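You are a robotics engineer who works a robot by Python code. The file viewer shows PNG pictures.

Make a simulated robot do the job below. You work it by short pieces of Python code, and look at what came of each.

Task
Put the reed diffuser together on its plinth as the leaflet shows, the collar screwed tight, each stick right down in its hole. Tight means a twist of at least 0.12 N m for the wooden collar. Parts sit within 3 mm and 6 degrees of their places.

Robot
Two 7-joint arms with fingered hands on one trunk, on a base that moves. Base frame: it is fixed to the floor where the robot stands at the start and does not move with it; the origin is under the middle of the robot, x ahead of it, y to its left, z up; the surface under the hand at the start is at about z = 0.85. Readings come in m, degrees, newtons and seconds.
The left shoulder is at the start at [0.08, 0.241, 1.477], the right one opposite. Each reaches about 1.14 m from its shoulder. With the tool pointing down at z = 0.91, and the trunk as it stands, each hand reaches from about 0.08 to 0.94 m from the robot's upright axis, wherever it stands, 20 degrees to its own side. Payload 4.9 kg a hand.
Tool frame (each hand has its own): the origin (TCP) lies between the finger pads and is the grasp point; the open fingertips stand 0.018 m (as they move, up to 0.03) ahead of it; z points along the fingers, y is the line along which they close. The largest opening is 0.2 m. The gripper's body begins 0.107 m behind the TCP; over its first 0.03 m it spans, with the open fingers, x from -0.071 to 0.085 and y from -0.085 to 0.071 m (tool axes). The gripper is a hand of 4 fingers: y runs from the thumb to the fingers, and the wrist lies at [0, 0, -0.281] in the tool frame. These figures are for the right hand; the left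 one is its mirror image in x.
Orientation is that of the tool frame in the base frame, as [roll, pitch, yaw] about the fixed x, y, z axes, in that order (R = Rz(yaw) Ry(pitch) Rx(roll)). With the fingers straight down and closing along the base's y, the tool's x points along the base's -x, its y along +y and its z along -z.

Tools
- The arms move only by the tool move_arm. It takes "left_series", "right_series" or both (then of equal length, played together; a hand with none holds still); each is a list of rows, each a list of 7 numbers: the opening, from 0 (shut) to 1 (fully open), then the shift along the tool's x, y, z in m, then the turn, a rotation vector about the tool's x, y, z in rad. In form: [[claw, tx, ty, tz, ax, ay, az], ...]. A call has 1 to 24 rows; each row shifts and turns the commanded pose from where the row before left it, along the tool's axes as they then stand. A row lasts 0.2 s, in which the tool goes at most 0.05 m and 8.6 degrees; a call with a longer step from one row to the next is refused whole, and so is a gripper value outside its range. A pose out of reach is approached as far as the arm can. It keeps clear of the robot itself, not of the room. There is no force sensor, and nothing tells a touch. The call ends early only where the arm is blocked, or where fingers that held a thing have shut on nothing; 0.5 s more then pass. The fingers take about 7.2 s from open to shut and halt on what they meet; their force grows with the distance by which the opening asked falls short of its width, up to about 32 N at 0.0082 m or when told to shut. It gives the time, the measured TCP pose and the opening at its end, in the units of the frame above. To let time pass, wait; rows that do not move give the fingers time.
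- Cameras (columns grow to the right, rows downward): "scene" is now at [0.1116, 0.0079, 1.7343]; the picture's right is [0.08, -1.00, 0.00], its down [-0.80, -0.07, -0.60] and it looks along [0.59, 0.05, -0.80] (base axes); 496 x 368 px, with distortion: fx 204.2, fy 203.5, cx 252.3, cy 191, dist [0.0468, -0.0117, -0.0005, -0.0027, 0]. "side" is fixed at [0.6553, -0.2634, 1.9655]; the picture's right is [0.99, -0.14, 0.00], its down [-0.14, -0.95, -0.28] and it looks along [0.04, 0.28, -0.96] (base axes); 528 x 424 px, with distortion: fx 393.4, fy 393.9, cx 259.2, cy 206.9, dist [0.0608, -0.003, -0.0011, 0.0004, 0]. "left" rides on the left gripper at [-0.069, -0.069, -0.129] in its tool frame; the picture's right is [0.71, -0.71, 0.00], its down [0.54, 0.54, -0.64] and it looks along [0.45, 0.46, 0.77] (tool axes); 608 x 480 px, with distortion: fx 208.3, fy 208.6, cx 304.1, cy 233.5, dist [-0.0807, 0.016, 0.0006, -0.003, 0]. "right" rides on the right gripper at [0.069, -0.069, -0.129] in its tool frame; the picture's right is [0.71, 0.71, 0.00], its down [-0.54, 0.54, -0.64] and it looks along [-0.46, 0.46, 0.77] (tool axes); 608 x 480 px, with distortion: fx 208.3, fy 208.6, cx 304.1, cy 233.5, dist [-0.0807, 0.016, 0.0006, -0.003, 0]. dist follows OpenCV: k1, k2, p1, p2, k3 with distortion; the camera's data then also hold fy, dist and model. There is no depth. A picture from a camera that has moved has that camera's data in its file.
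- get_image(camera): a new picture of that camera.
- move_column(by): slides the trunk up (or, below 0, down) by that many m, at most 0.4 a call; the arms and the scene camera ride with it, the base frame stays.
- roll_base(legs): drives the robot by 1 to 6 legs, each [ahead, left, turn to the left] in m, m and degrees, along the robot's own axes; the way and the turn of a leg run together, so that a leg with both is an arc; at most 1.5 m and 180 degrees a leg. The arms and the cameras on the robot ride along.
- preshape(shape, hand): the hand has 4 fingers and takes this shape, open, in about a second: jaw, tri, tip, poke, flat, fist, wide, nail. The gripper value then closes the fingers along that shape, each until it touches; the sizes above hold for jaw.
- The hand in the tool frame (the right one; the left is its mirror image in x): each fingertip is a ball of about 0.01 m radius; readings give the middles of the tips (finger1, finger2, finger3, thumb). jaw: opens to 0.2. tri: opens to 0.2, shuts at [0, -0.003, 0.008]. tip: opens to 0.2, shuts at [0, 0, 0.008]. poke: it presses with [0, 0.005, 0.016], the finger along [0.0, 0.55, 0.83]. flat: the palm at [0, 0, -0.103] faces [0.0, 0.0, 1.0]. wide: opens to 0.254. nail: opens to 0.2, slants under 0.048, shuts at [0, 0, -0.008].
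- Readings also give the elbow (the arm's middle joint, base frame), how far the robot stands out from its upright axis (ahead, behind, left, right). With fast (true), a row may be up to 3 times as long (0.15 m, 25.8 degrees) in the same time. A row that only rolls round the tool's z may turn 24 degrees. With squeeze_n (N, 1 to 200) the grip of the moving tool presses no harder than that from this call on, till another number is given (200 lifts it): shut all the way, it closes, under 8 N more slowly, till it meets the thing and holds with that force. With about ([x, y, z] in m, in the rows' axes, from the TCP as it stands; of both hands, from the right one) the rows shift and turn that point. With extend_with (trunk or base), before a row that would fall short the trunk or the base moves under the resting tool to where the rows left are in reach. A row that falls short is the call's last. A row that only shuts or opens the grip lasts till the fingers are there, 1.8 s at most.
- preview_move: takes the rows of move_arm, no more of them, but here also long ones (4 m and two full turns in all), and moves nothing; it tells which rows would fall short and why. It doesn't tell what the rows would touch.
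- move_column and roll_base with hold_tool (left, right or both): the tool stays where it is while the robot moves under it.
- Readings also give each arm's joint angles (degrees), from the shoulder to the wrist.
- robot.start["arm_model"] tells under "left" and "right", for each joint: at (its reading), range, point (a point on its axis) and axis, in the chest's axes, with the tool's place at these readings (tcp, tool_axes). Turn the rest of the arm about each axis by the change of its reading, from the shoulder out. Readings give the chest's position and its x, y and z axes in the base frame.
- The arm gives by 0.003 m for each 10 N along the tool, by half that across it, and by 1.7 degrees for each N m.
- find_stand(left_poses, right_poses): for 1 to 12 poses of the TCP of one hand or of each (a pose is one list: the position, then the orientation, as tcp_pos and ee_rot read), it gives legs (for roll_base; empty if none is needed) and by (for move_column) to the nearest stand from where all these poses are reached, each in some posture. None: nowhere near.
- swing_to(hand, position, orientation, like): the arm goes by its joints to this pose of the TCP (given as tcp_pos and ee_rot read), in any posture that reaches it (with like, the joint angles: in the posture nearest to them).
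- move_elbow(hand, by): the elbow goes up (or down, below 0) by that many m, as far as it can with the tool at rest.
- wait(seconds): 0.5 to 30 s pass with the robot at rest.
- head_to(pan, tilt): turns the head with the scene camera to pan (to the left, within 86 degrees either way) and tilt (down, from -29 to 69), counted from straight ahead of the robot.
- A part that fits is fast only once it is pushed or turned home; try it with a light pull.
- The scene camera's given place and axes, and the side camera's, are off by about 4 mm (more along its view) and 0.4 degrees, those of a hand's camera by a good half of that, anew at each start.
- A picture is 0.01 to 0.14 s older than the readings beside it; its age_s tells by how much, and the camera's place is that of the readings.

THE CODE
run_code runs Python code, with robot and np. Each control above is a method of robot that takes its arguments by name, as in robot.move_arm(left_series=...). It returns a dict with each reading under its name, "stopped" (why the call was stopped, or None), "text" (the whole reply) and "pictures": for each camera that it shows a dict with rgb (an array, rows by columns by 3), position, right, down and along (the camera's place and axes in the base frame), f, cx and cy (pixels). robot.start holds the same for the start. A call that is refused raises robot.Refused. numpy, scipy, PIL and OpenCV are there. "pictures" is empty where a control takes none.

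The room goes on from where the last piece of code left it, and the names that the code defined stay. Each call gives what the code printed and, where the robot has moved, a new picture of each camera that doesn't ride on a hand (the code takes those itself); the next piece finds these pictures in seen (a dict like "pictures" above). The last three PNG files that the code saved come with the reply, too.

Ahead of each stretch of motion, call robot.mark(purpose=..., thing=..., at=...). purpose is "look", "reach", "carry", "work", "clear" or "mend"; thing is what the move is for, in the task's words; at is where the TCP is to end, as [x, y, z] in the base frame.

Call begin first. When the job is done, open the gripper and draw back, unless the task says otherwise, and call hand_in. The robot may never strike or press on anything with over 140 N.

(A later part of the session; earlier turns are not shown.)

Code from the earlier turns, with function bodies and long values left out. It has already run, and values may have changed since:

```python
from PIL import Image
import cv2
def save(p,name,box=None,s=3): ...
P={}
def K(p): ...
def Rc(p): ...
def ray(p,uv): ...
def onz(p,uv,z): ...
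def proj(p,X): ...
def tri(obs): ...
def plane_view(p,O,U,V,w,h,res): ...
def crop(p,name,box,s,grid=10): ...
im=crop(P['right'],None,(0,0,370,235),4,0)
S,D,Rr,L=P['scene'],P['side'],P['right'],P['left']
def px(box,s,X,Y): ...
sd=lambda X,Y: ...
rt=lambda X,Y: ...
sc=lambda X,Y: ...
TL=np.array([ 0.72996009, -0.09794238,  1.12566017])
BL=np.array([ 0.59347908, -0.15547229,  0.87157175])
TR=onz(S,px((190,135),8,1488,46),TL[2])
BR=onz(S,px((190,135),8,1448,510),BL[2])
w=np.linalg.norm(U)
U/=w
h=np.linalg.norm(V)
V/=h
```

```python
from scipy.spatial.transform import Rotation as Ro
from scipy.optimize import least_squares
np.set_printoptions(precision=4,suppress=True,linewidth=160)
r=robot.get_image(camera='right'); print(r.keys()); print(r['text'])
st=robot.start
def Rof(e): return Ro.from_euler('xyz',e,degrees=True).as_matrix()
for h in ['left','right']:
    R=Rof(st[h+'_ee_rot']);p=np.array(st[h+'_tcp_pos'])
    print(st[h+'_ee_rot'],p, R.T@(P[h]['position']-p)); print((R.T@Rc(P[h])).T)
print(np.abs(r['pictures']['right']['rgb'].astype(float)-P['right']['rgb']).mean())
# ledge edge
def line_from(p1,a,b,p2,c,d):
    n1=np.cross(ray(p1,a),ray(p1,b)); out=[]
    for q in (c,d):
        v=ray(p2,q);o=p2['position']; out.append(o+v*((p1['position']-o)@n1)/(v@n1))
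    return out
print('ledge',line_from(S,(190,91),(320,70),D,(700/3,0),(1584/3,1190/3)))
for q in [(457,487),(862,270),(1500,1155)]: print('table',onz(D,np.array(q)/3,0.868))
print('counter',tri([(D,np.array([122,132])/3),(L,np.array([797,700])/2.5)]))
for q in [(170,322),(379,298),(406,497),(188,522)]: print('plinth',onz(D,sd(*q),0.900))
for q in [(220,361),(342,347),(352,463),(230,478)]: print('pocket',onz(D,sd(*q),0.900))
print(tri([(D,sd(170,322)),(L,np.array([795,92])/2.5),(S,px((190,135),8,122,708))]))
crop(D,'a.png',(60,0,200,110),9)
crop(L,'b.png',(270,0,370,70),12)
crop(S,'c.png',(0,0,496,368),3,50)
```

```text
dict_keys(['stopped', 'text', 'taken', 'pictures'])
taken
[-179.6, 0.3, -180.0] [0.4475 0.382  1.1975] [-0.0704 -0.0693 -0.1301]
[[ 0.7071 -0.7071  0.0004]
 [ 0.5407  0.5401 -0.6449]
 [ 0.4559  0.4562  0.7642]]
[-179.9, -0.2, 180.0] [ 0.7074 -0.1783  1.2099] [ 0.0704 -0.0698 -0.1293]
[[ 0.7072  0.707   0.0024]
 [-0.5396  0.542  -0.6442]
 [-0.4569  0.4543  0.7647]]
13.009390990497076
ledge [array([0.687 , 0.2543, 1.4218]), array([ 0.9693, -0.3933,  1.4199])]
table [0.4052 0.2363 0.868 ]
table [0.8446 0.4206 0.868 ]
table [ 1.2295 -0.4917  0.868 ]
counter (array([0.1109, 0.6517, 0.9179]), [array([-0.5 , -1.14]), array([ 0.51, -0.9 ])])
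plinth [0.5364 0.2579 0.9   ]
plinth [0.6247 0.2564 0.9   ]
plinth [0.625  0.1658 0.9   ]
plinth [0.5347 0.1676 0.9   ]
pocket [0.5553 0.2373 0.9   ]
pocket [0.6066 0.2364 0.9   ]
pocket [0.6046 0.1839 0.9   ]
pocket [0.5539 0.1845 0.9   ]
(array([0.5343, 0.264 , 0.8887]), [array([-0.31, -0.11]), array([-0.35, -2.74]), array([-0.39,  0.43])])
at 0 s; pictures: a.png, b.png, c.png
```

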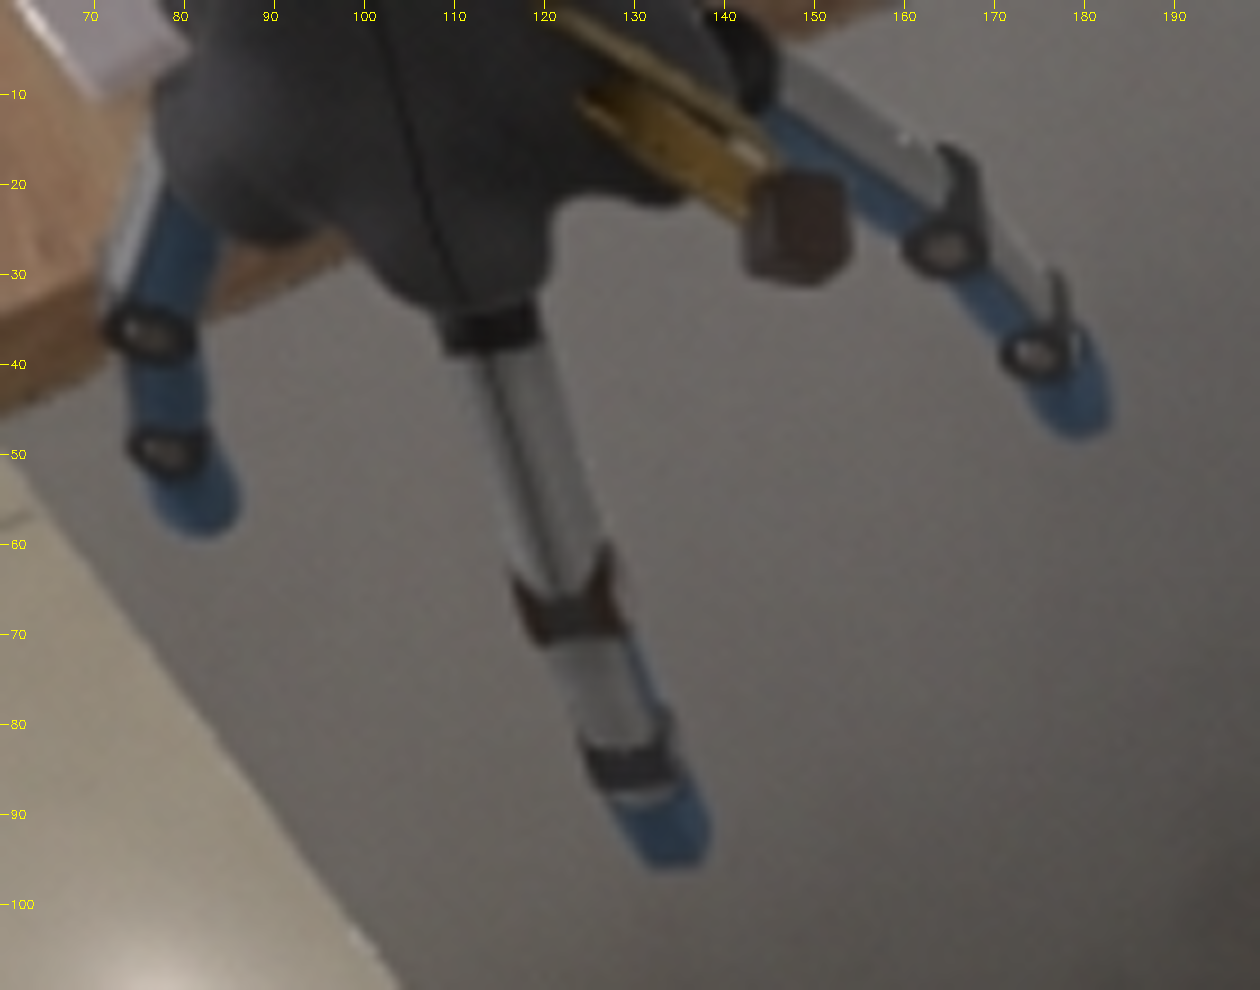

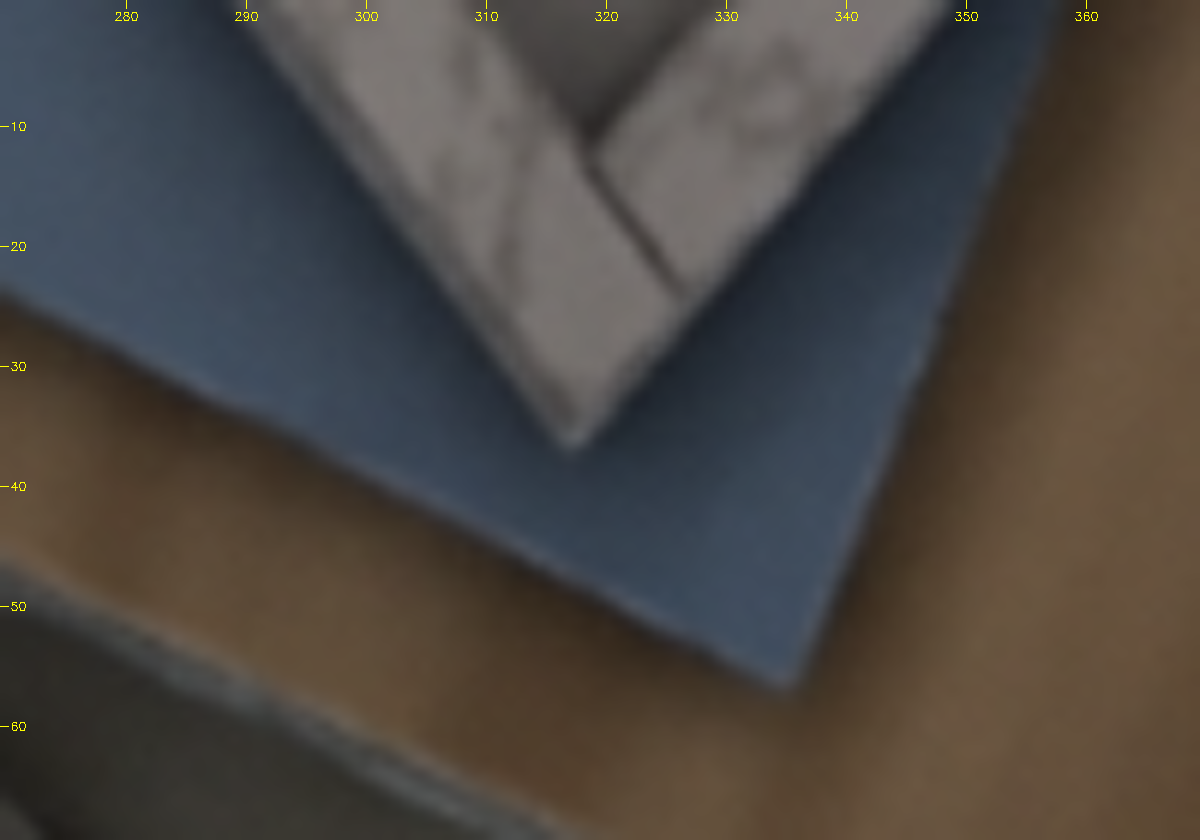

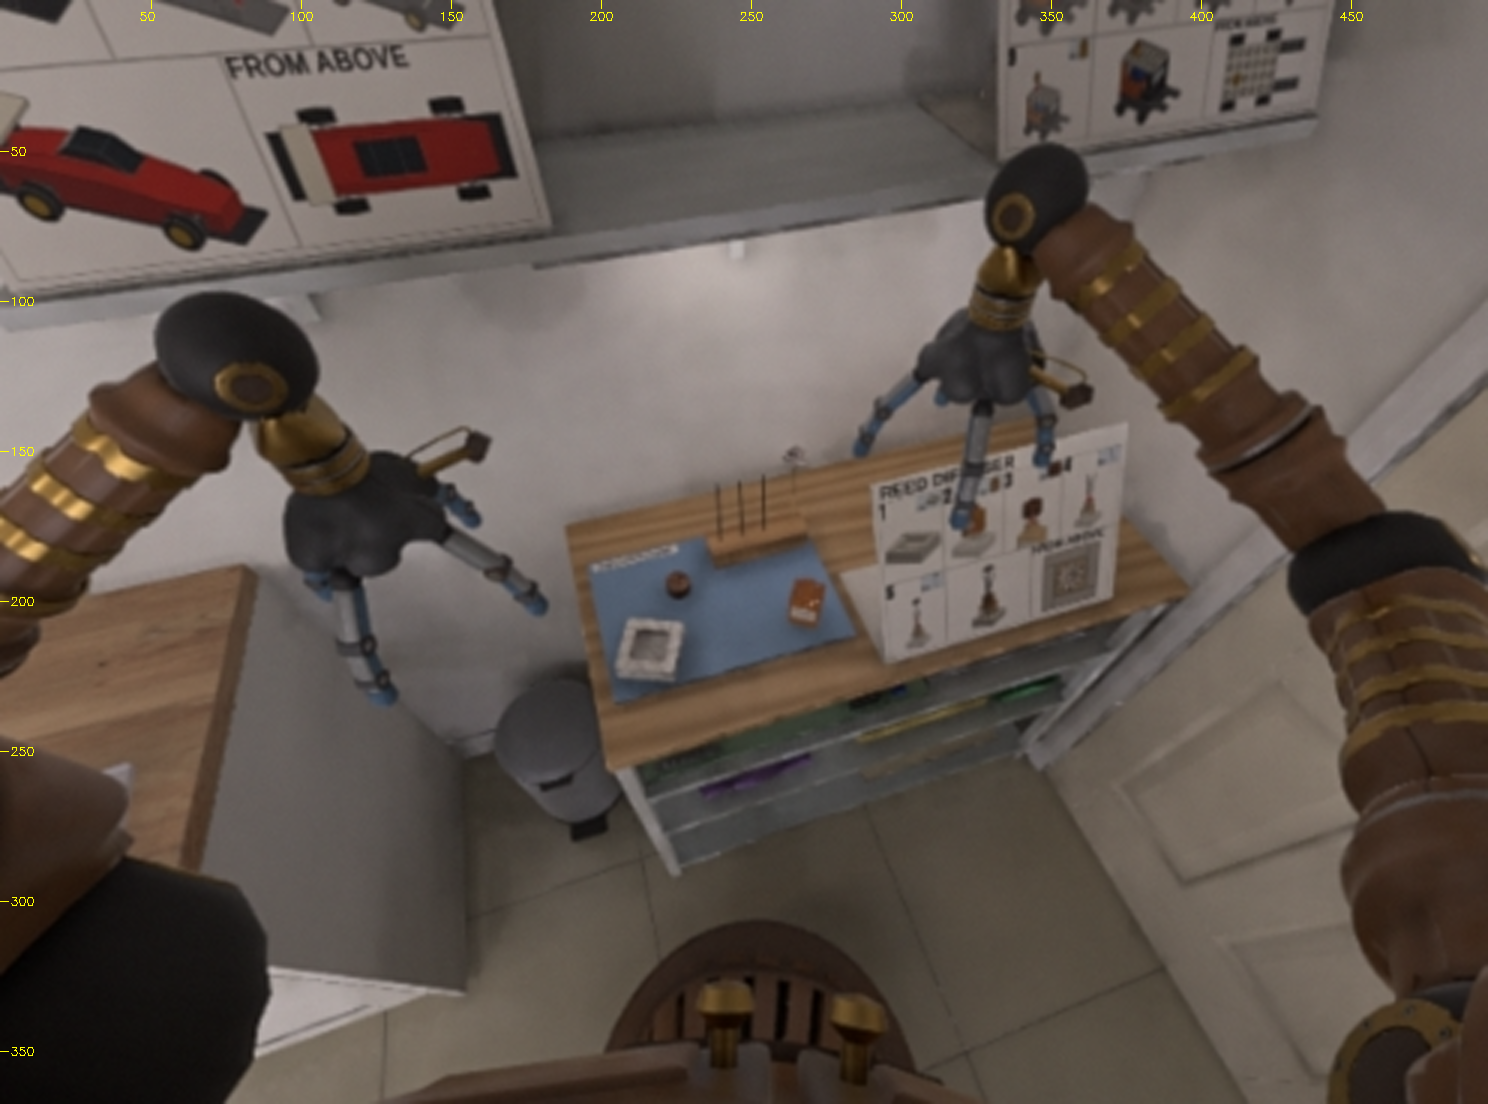

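```python
def pic(c): return robot.get_image(camera=c)['pictures'][c]
ims=[pic('right') for i in range(4)]
for a in ims: print(a['rgb'].mean(),a['position'],a['along'],np.abs(a['rgb'].astype(float)-ims[0]['rgb']).mean(),a['rgb'].dtype)
print(P['right']['rgb'].mean())
def overlay(p,polys,name=None,box=None,s=8,margin=12,pts=None,gain=1.0):
    uvs=[proj(p,q) for q in polys]
    if box is None:
        al=np.vstack(uvs);H,W=p['rgb'].shape[:2]
        box=(max(0,int(al[:,0].min()-margin)),max(0,int(al[:,1].min()-margin)),min(W,int(al[:,0].max()+margin)),min(H,int(al[:,1].max()+margin)))
    im=crop(p,None,box,s)
    im=np.ascontiguousarray(np.clip(im*gain,0,255).astype(np.uint8))
    for uv in uvs:
        q=((uv-np.array(box[:2])+.5)*s*16).astype(np.int32)
        if len(q)==1: cv2.circle(im,tuple(int(v) for v in q[0]),32,(0,255,0),1,cv2.LINE_AA,4)
        else: cv2.polylines(im,[q],False,(0,255,0),1,cv2.LINE_AA,4)
    if name: Image.fromarray(im).save(name)
    return im
def sq(c,w,yaw,z):
    R=Ro.from_euler('z',yaw,degrees=True).as_matrix()
    return np.array([np.array([c[0],c[1],z])+R@np.array([a,b,0])*w/2 for a,b in [(1,1),(-1,1),(-1,-1),(1,-1),(1,1)]])
def boxp(c,w,yaw,z0,z1):
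    a,b=sq(c,w,yaw,z0),sq(c,w,yaw,z1); return [a,b]+[np.array([a[i],b[i]]) for i in range(4)]
def circ(c,r,z,n=48):
    t=np.linspace(0,2*np.pi,n+1); return np.c_[c[0]+r*np.cos(t),c[1]+r*np.sin(t),np.full(n+1,z)]
def hcat(ims,name):
    H=max(i.shape[0] for i in ims)
    Image.fromarray(np.hstack([np.pad(i,((0,H-i.shape[0]),(0,4),(0,0))) for i in ims])).save(name)
bc=(0.677,-0.034)
bm=boxp(bc,0.05,-8,0.87,0.935)+[circ(bc,0.014,0.953),circ(bc,0.014,0.935)]
hcat([overlay(Rr,bm,s=10),overlay(D,bm,s=12),overlay(S,bm,s=14)],'a.png')
crop(S,'b.png',(160,40,420,130),6)
crop(D,'c.png',(210,200,360,350),7)
```

```text
81.20738418311403 [ 0.6375 -0.2479  1.3396] [ 0.4542  0.453  -0.7671] 0.0 uint8
80.06178956505848 [ 0.6375 -0.2479  1.3396] [ 0.4542  0.453  -0.7671] 1.3251724689327486 uint8
81.10980103252923 [ 0.6375 -0.2479  1.3396] [ 0.4542  0.453  -0.7671] 0.805749725877193 uint8
80.09695381030701 [ 0.6375 -0.2479  1.3396] [ 0.4542  0.453  -0.7671] 1.2964523940058479 uint8
84.14185055738304
at 0 s; pictures: a.png, b.png, c.png
```

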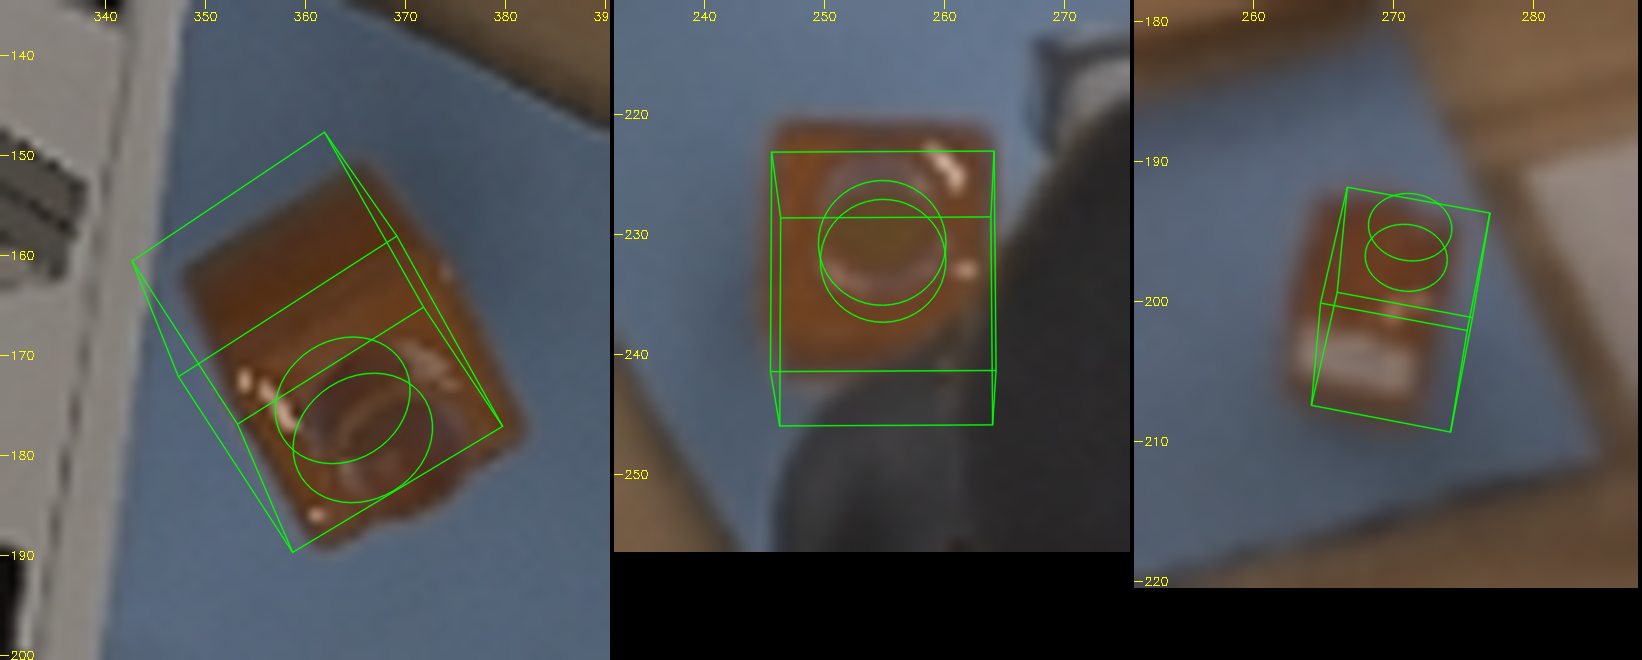

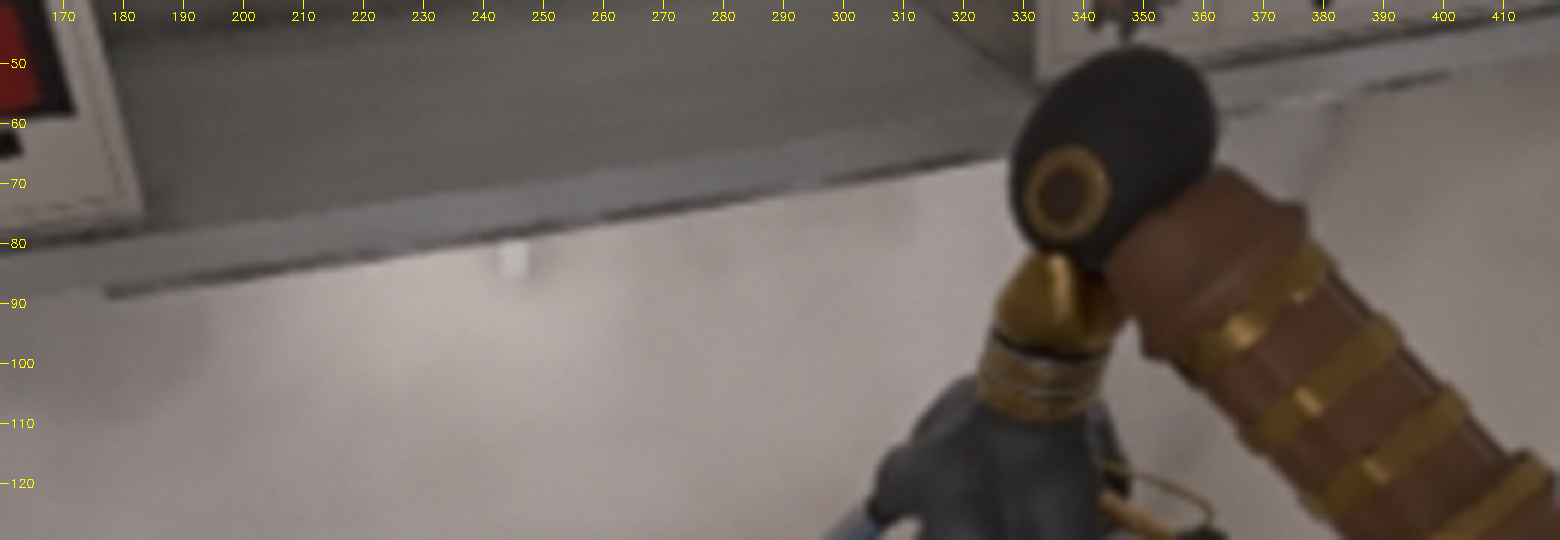

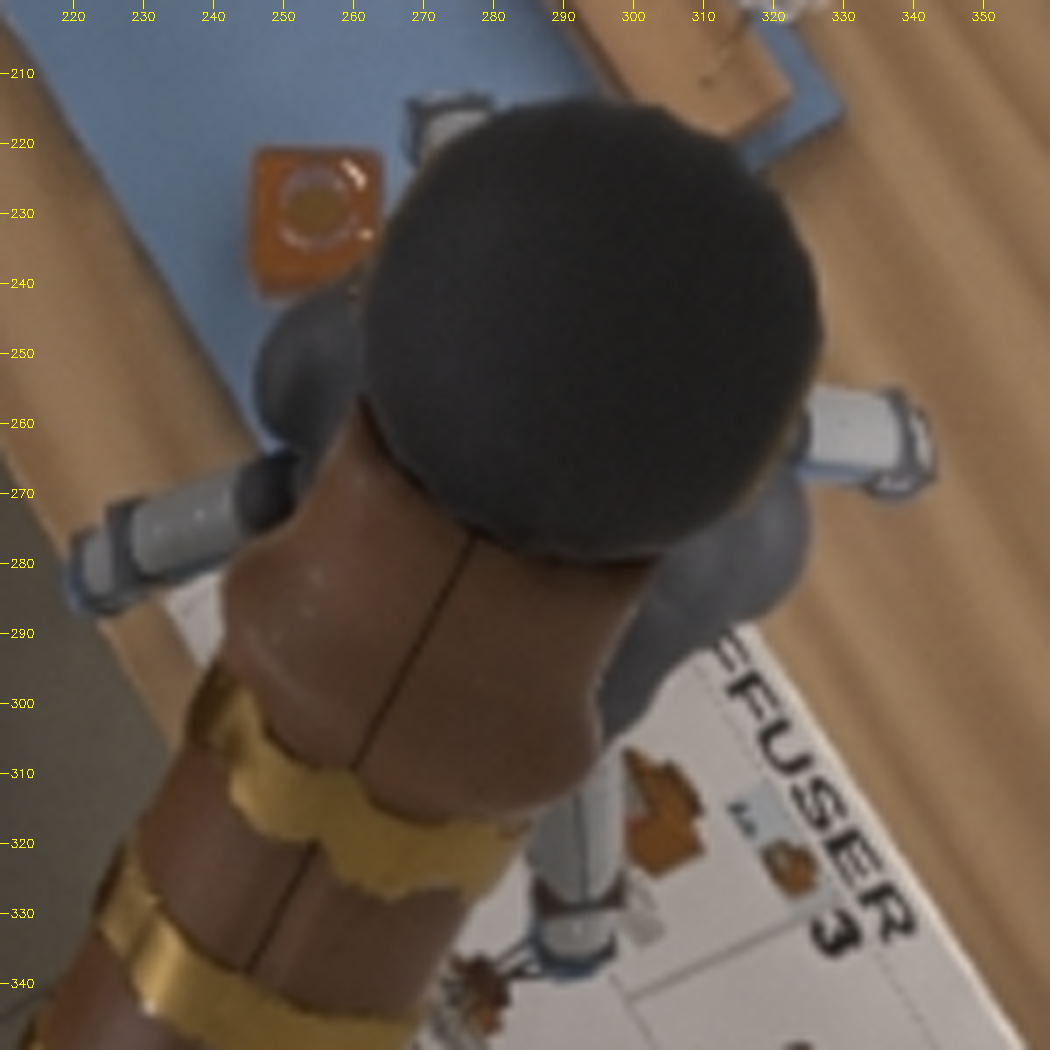

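```python
from scipy.spatial.transform import Slerp
from math import comb
RD=np.diag([-1.,1,-1])
def Rz(a): return Ro.from_euler('z',a,degrees=True).as_matrix()
def Rx(a): return Ro.from_euler('x',a,degrees=True).as_matrix()
def Ry(a): return Ro.from_euler('y',a,degrees=True).as_matrix()
def rv(R): return Ro.from_matrix(R).as_rotvec()
def RV(v): return Ro.from_rotvec(v).as_matrix()
cmd={'right':[np.array(st['right_tcp_pos']),RD.copy(),1.0],'left':[np.array(st['left_tcp_pos']),RD.copy(),1.0]}
last=dict(st)
LOG=[]
def rows_of(h,poses):
    p,R,g=cmd[h];rows=[]
    for q,Q,gg in poses:
        rows.append([float(np.clip(gg,0,1))]+list(map(float,R.T@(np.array(q)-p)))+list(map(float,rv(R.T@Q))));p,R=np.array(q),Q
    return rows
def ease(u,k=1.0): return (1-k)*u+k*(u*u*(3-2*u))
def bez(h,pts,R1=None,g1=None,n=12,k=0.7,rspan=(0,1),gnow=False):
    p0,R0,g0=cmd[h]
    R1=R0 if R1 is None else R1; g1=g0 if g1 is None else g1
    C=np.array([p0]+[np.array(q,float) for q in pts]);m=len(C)-1;w=rv(R0.T@R1);out=[]
    for i in range(1,n+1):
        u=ease(i/n,k)
        q=sum(comb(m,j)*u**j*(1-u)**(m-j)*C[j] for j in range(m+1))
        ur=np.clip((u-rspan[0])/(rspan[1]-rspan[0]),0,1)
        out.append((q,R0@RV(w*ur),g1 if gnow else g0+(g1-g0)*i/n))
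    return out
def show(r,hs=('right',)):
    print('t',r['t'],'stopped',r['stopped'],'chest',r['chest position'])
    for h in hs:
        e=np.degrees(rv(Rof(r[h+'_ee_rot'])@cmd[h][1].T))
        print(h,'pos',r[h+'_tcp_pos'],'rot',r[h+'_ee_rot'],'gap',r[h+'_finger_gap'],'| err mm',np.round((np.array(r[h+'_tcp_pos'])-cmd[h][0])*1e3,1),'deg',np.round(e,2))
        print('  tips',r[h+'_fingertips'],'\n  q',r[h+'_joint angles'],'elbow',r[h+'_elbow'])
def go(right=None,left=None,**kw):
    global last
    a={};hs=[]
    for h,ps in (('right',right),('left',left)):
        if ps is not None: a[h+'_series']=rows_of(h,ps);hs.append(h)
    r=robot.move_arm(**a,**kw)
    for h,ps in (('right',right),('left',left)):
        if ps is not None: cmd[h]=[np.array(ps[-1][0]),ps[-1][1],ps[-1][2]]
    last=r;LOG.append(r);show(r,hs)
    if r['stopped']: print(r['text'])
    return r
def prev(right=None,left=None):
    a={}
    for h,ps in (('right',right),('left',left)):
        if ps is not None: a[h+'_series']=rows_of(h,ps)
    print(robot.preview_move(**a)['text'])
V={}
def snap(name,cams=('right','side','scene','left')):
    V[name]={c:pic(c) for c in cams};V[name]['rd']={k:v for k,v in last.items() if k!='pictures'}
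    V[name]['cmd']={h:[np.copy(x) for x in cmd[h]] for h in cmd}
    return V[name]
snap('s0')
ps=bez('right',[(0.68,-0.03,1.21),(0.665,0.01,1.19),(0.668,0.0,1.06)],Rz(-9)@RD,0.36,n=24,gnow=True)
prev(ps)
robot.mark(purpose='reach',thing='bottle',at=[0.676,-0.026,0.93])
r=go(ps);print(r['text']);print(r['pictures'].keys())
v=snap('s1')
save(v['right'],'a.png',None,2.5)
crop(v['scene'],'b.png',(190,90,390,235),7)
```

```text
every row is in reach
right fingertips at the last pose, as now bent (base frame): [[0.56, 0.016, 1.052], [0.685, 0.106, 1.052], [0.775, -0.019, 1.052], [0.65, -0.11, 1.052]]
t 5.8 stopped None chest [0.0057, 0.0019, 1.4779]
right pos [0.668, -0.0021, 1.0609] rot [-179.9, 0.3, 171.1] gap 0.072 | err mm [ 0.  -2.1  0.9] deg [-0.15 -0.28  0.1 ]
  tips [[0.0444, 0.0, 0.008], [0.0003, 0.0456, 0.0086], [-0.045, -0.0002, 0.0085], [-0.0006, -0.0467, 0.0078]] 
  q [24.3, 71.8, -89.0, 95.1, 71.5, -92.5, -10.9] elbow [0.4833, -0.3769, 1.3376]
t: 5.8
left_tcp_pos: [0.4474, 0.382, 1.1975]
left_ee_rot: [-179.6, 0.2, -180.0]
left_finger_gap: 0.1999
left_shape: jaw
left_fingertips: [[-0.1098, 0.0002, 0.0089], [0.0005, 0.1096, 0.0086], [0.1099, -0.0004, 0.008], [-0.0001, -0.1101, 0.0082]]
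left_joint angles: [-97.3, -66.4, 102.9, 138.0, 82.5, -115.3, 140.8]
left_elbow: [0.1711, 0.6465, 1.3075]
right_tcp_pos: [0.668, -0.0021, 1.0609]
right_ee_rot: [-179.9, 0.3, 171.1]
right_finger_gap: 0.072
right_shape: jaw
right_fingertips: [[0.0444, 0.0, 0.008], [0.0003, 0.0456, 0.0086], [-0.045, -0.0002, 0.0085], [-0.0006, -0.0467, 0.0078]]
right_joint angles: [24.3, 71.8, -89.0, 95.1, 71.5, -92.5, -10.9]
right_elbow: [0.4833, -0.3769, 1.3376]
right joints allow a turn about the tool's z of: [190.0, -160.0]
trunk travel left (down, up): [-0.494, 0.346]
robot x, y, heading: [-0.0004, 0.0018, -0.2]
stands out: [0.762, 0.3, 0.74, 0.453]
chest position: [0.0057, 0.0019, 1.4779]
chest axes: [[1.0, 0.0, -0.0041], [0.0, 1.0, -0.0016], [0.0041, 0.0016, 1.0]]
head pan, tilt: [4.8, 53.1]
dict_keys([])
at 6 s; pictures: scene, side, a.png, b.png
```

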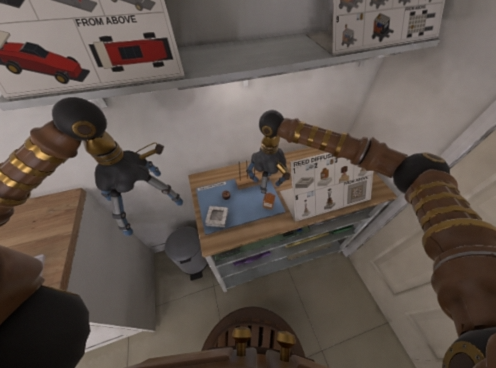

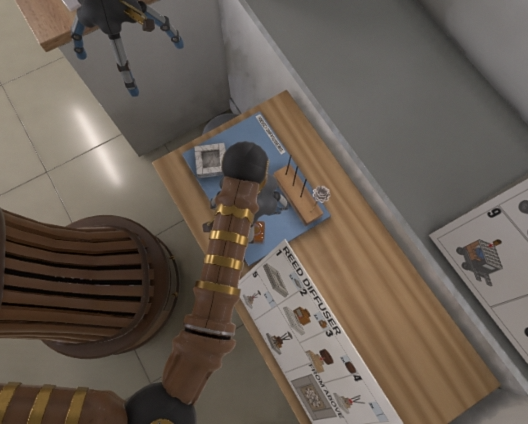

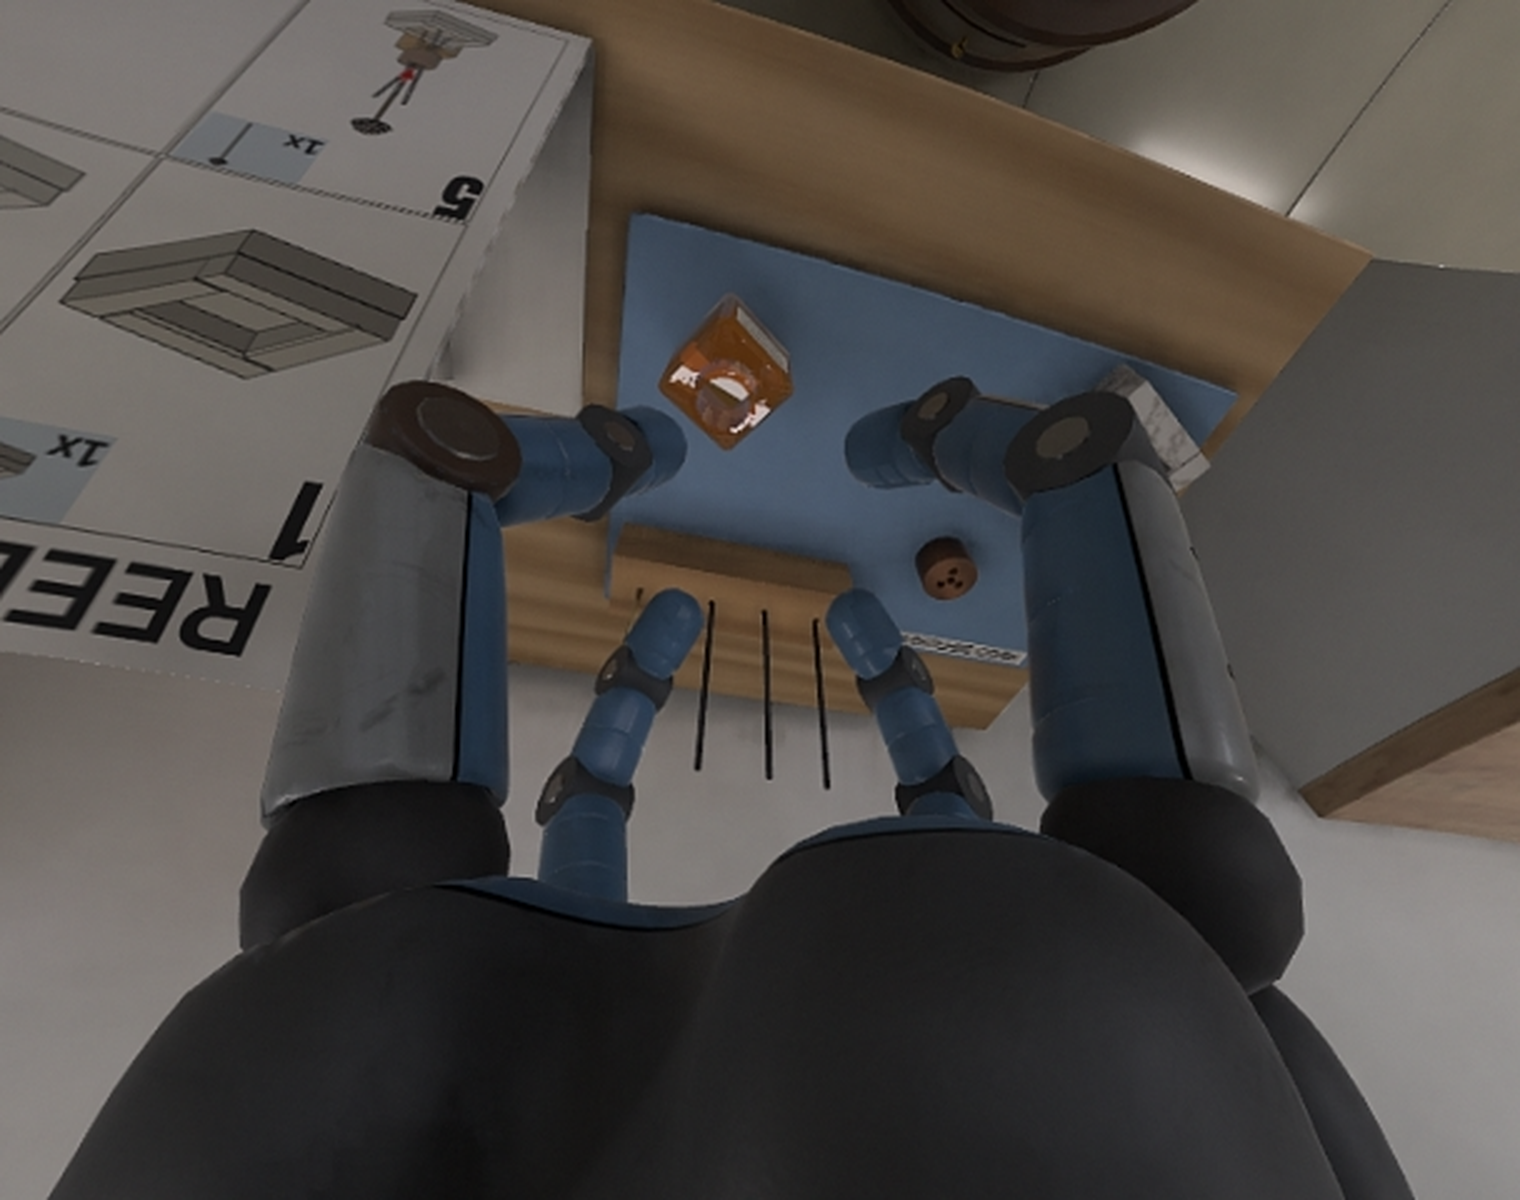

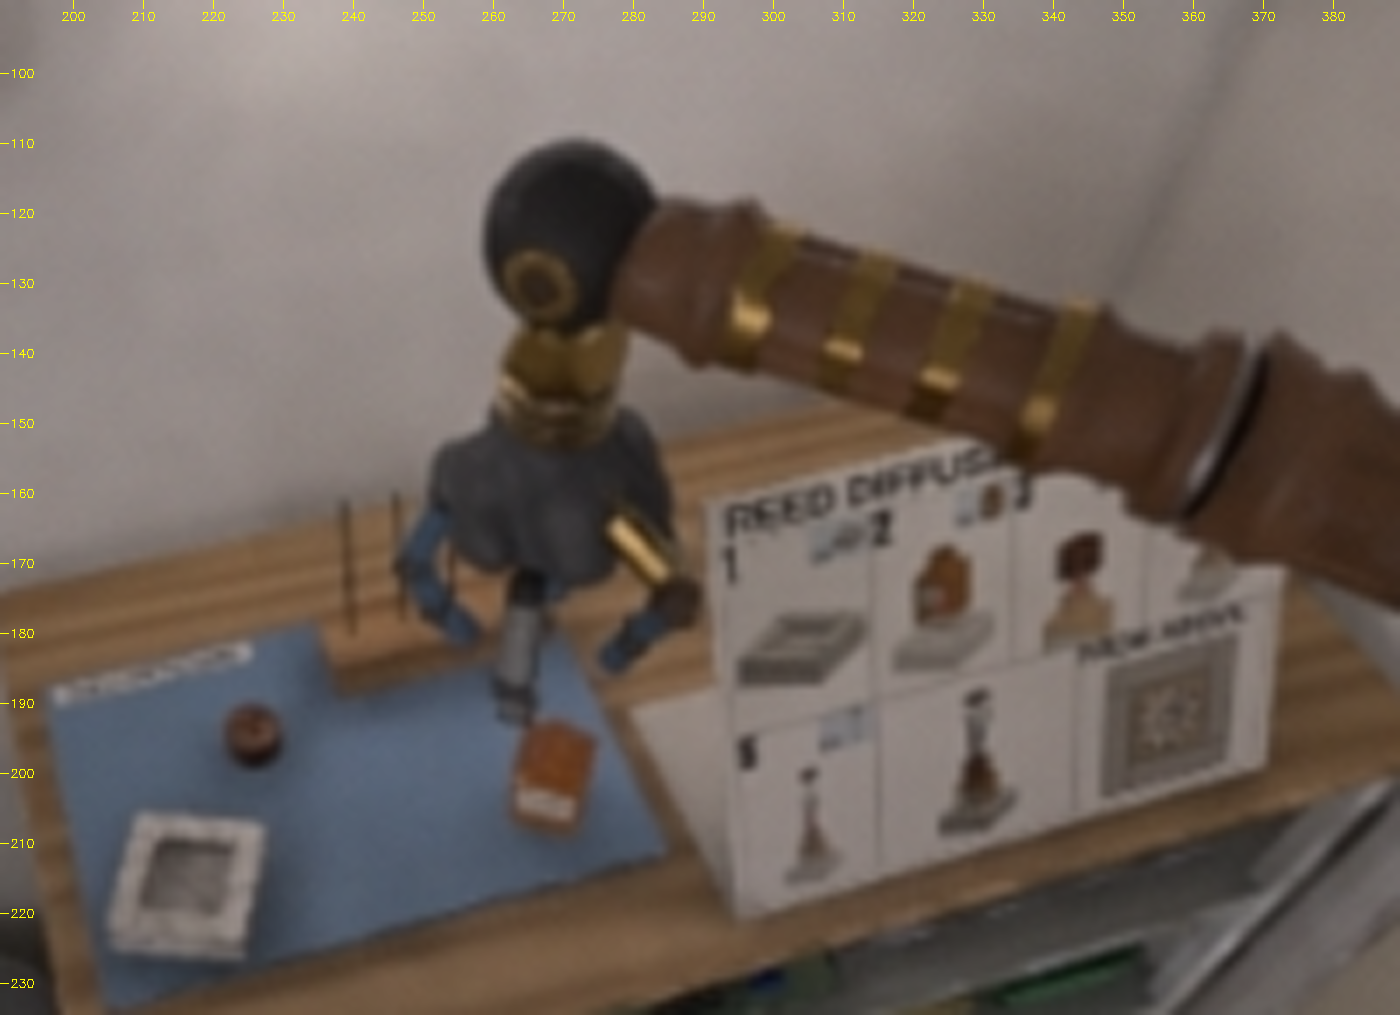

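```python
for n in ['s0','s1']:
    v=V[n];c=v['right'];p,R,g=v['cmd']['right']
    print(n,'cmd',R.T@(c['position']-p),np.degrees(rv(R.T@Rc(c))))
    p=np.array(v['rd']['right_tcp_pos']);R=Rof(v['rd']['right_ee_rot'])
    print(n,'rd ',R.T@(c['position']-p),np.degrees(rv(R.T@Rc(c))))
    print(v['scene']['position'],v['scene']['along'],v['left']['position'])
def ball(p,c,r,n=40):
    d=np.array(c)-p['position'];L_=np.linalg.norm(d);d/=L_
    a=np.cross(d,[0.3,0.2,1]);a/=np.linalg.norm(a);b=np.cross(d,a);t=np.linspace(0,2*np.pi,n+1)
    rr=r/np.sqrt(1-(r/L_)**2)
    return np.array(c)+rr*(np.outer(np.cos(t),a)+np.outer(np.sin(t),b))
ims=[]
for n in ['s0','s1']:
    v=V[n];c=v['right'];p=np.array(v['rd']['right_tcp_pos']);R=Rof(v['rd']['right_ee_rot']);rr=0.01+v['rd']['right_finger_gap']/2
    tips=[p+R@np.array(t) for t in [(rr,0,.008),(0,rr,.008),(-rr,0,.008),(0,-rr,.008)]]
    ims.append(overlay(c,[ball(c,t,0.01) for t in tips],box=(120,70,500,330),s=4,gain=1.5))
Image.fromarray(np.vstack(ims)).save('a.png')
c=V['s1']['right']
# knuckle of thumb: face toward +x at x=+0.011
o=R.T@(c['position']-p)
for q in [(447,428),(618,433)]:
    d=R.T@ray(c,np.array(q)/2.5);print('knuckle',o+d*(0.011-o[0])/d[0])
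crop(c,'b.png',(240,70,400,330),6)
crop(c,'c.png',(255,105,330,190),13)
```

```text
s0 cmd [ 0.0699 -0.0696 -0.1297] [-37.7696 -15.7158  43.0966]
s0 rd  [ 0.0704 -0.0698 -0.1293] [-37.9425 -15.8628  43.0522]
[0.1116 0.0079 1.7343] [ 0.595   0.0498 -0.8022] [0.5172 0.3136 1.3284]
s1 cmd [ 0.0703 -0.0713 -0.1298] [-37.8362 -15.9045  42.8816]
s1 rd  [ 0.0701 -0.0693 -0.1291] [-37.8038 -15.6286  43.0887]
[0.1117 0.009  1.7349] [ 0.5949  0.0493 -0.8023] [0.5173 0.3138 1.3283]
knuckle [ 0.011  -0.0817 -0.0504]
knuckle [ 0.011  -0.0572 -0.014 ]
at 6 s; pictures: b.png, c.png
```

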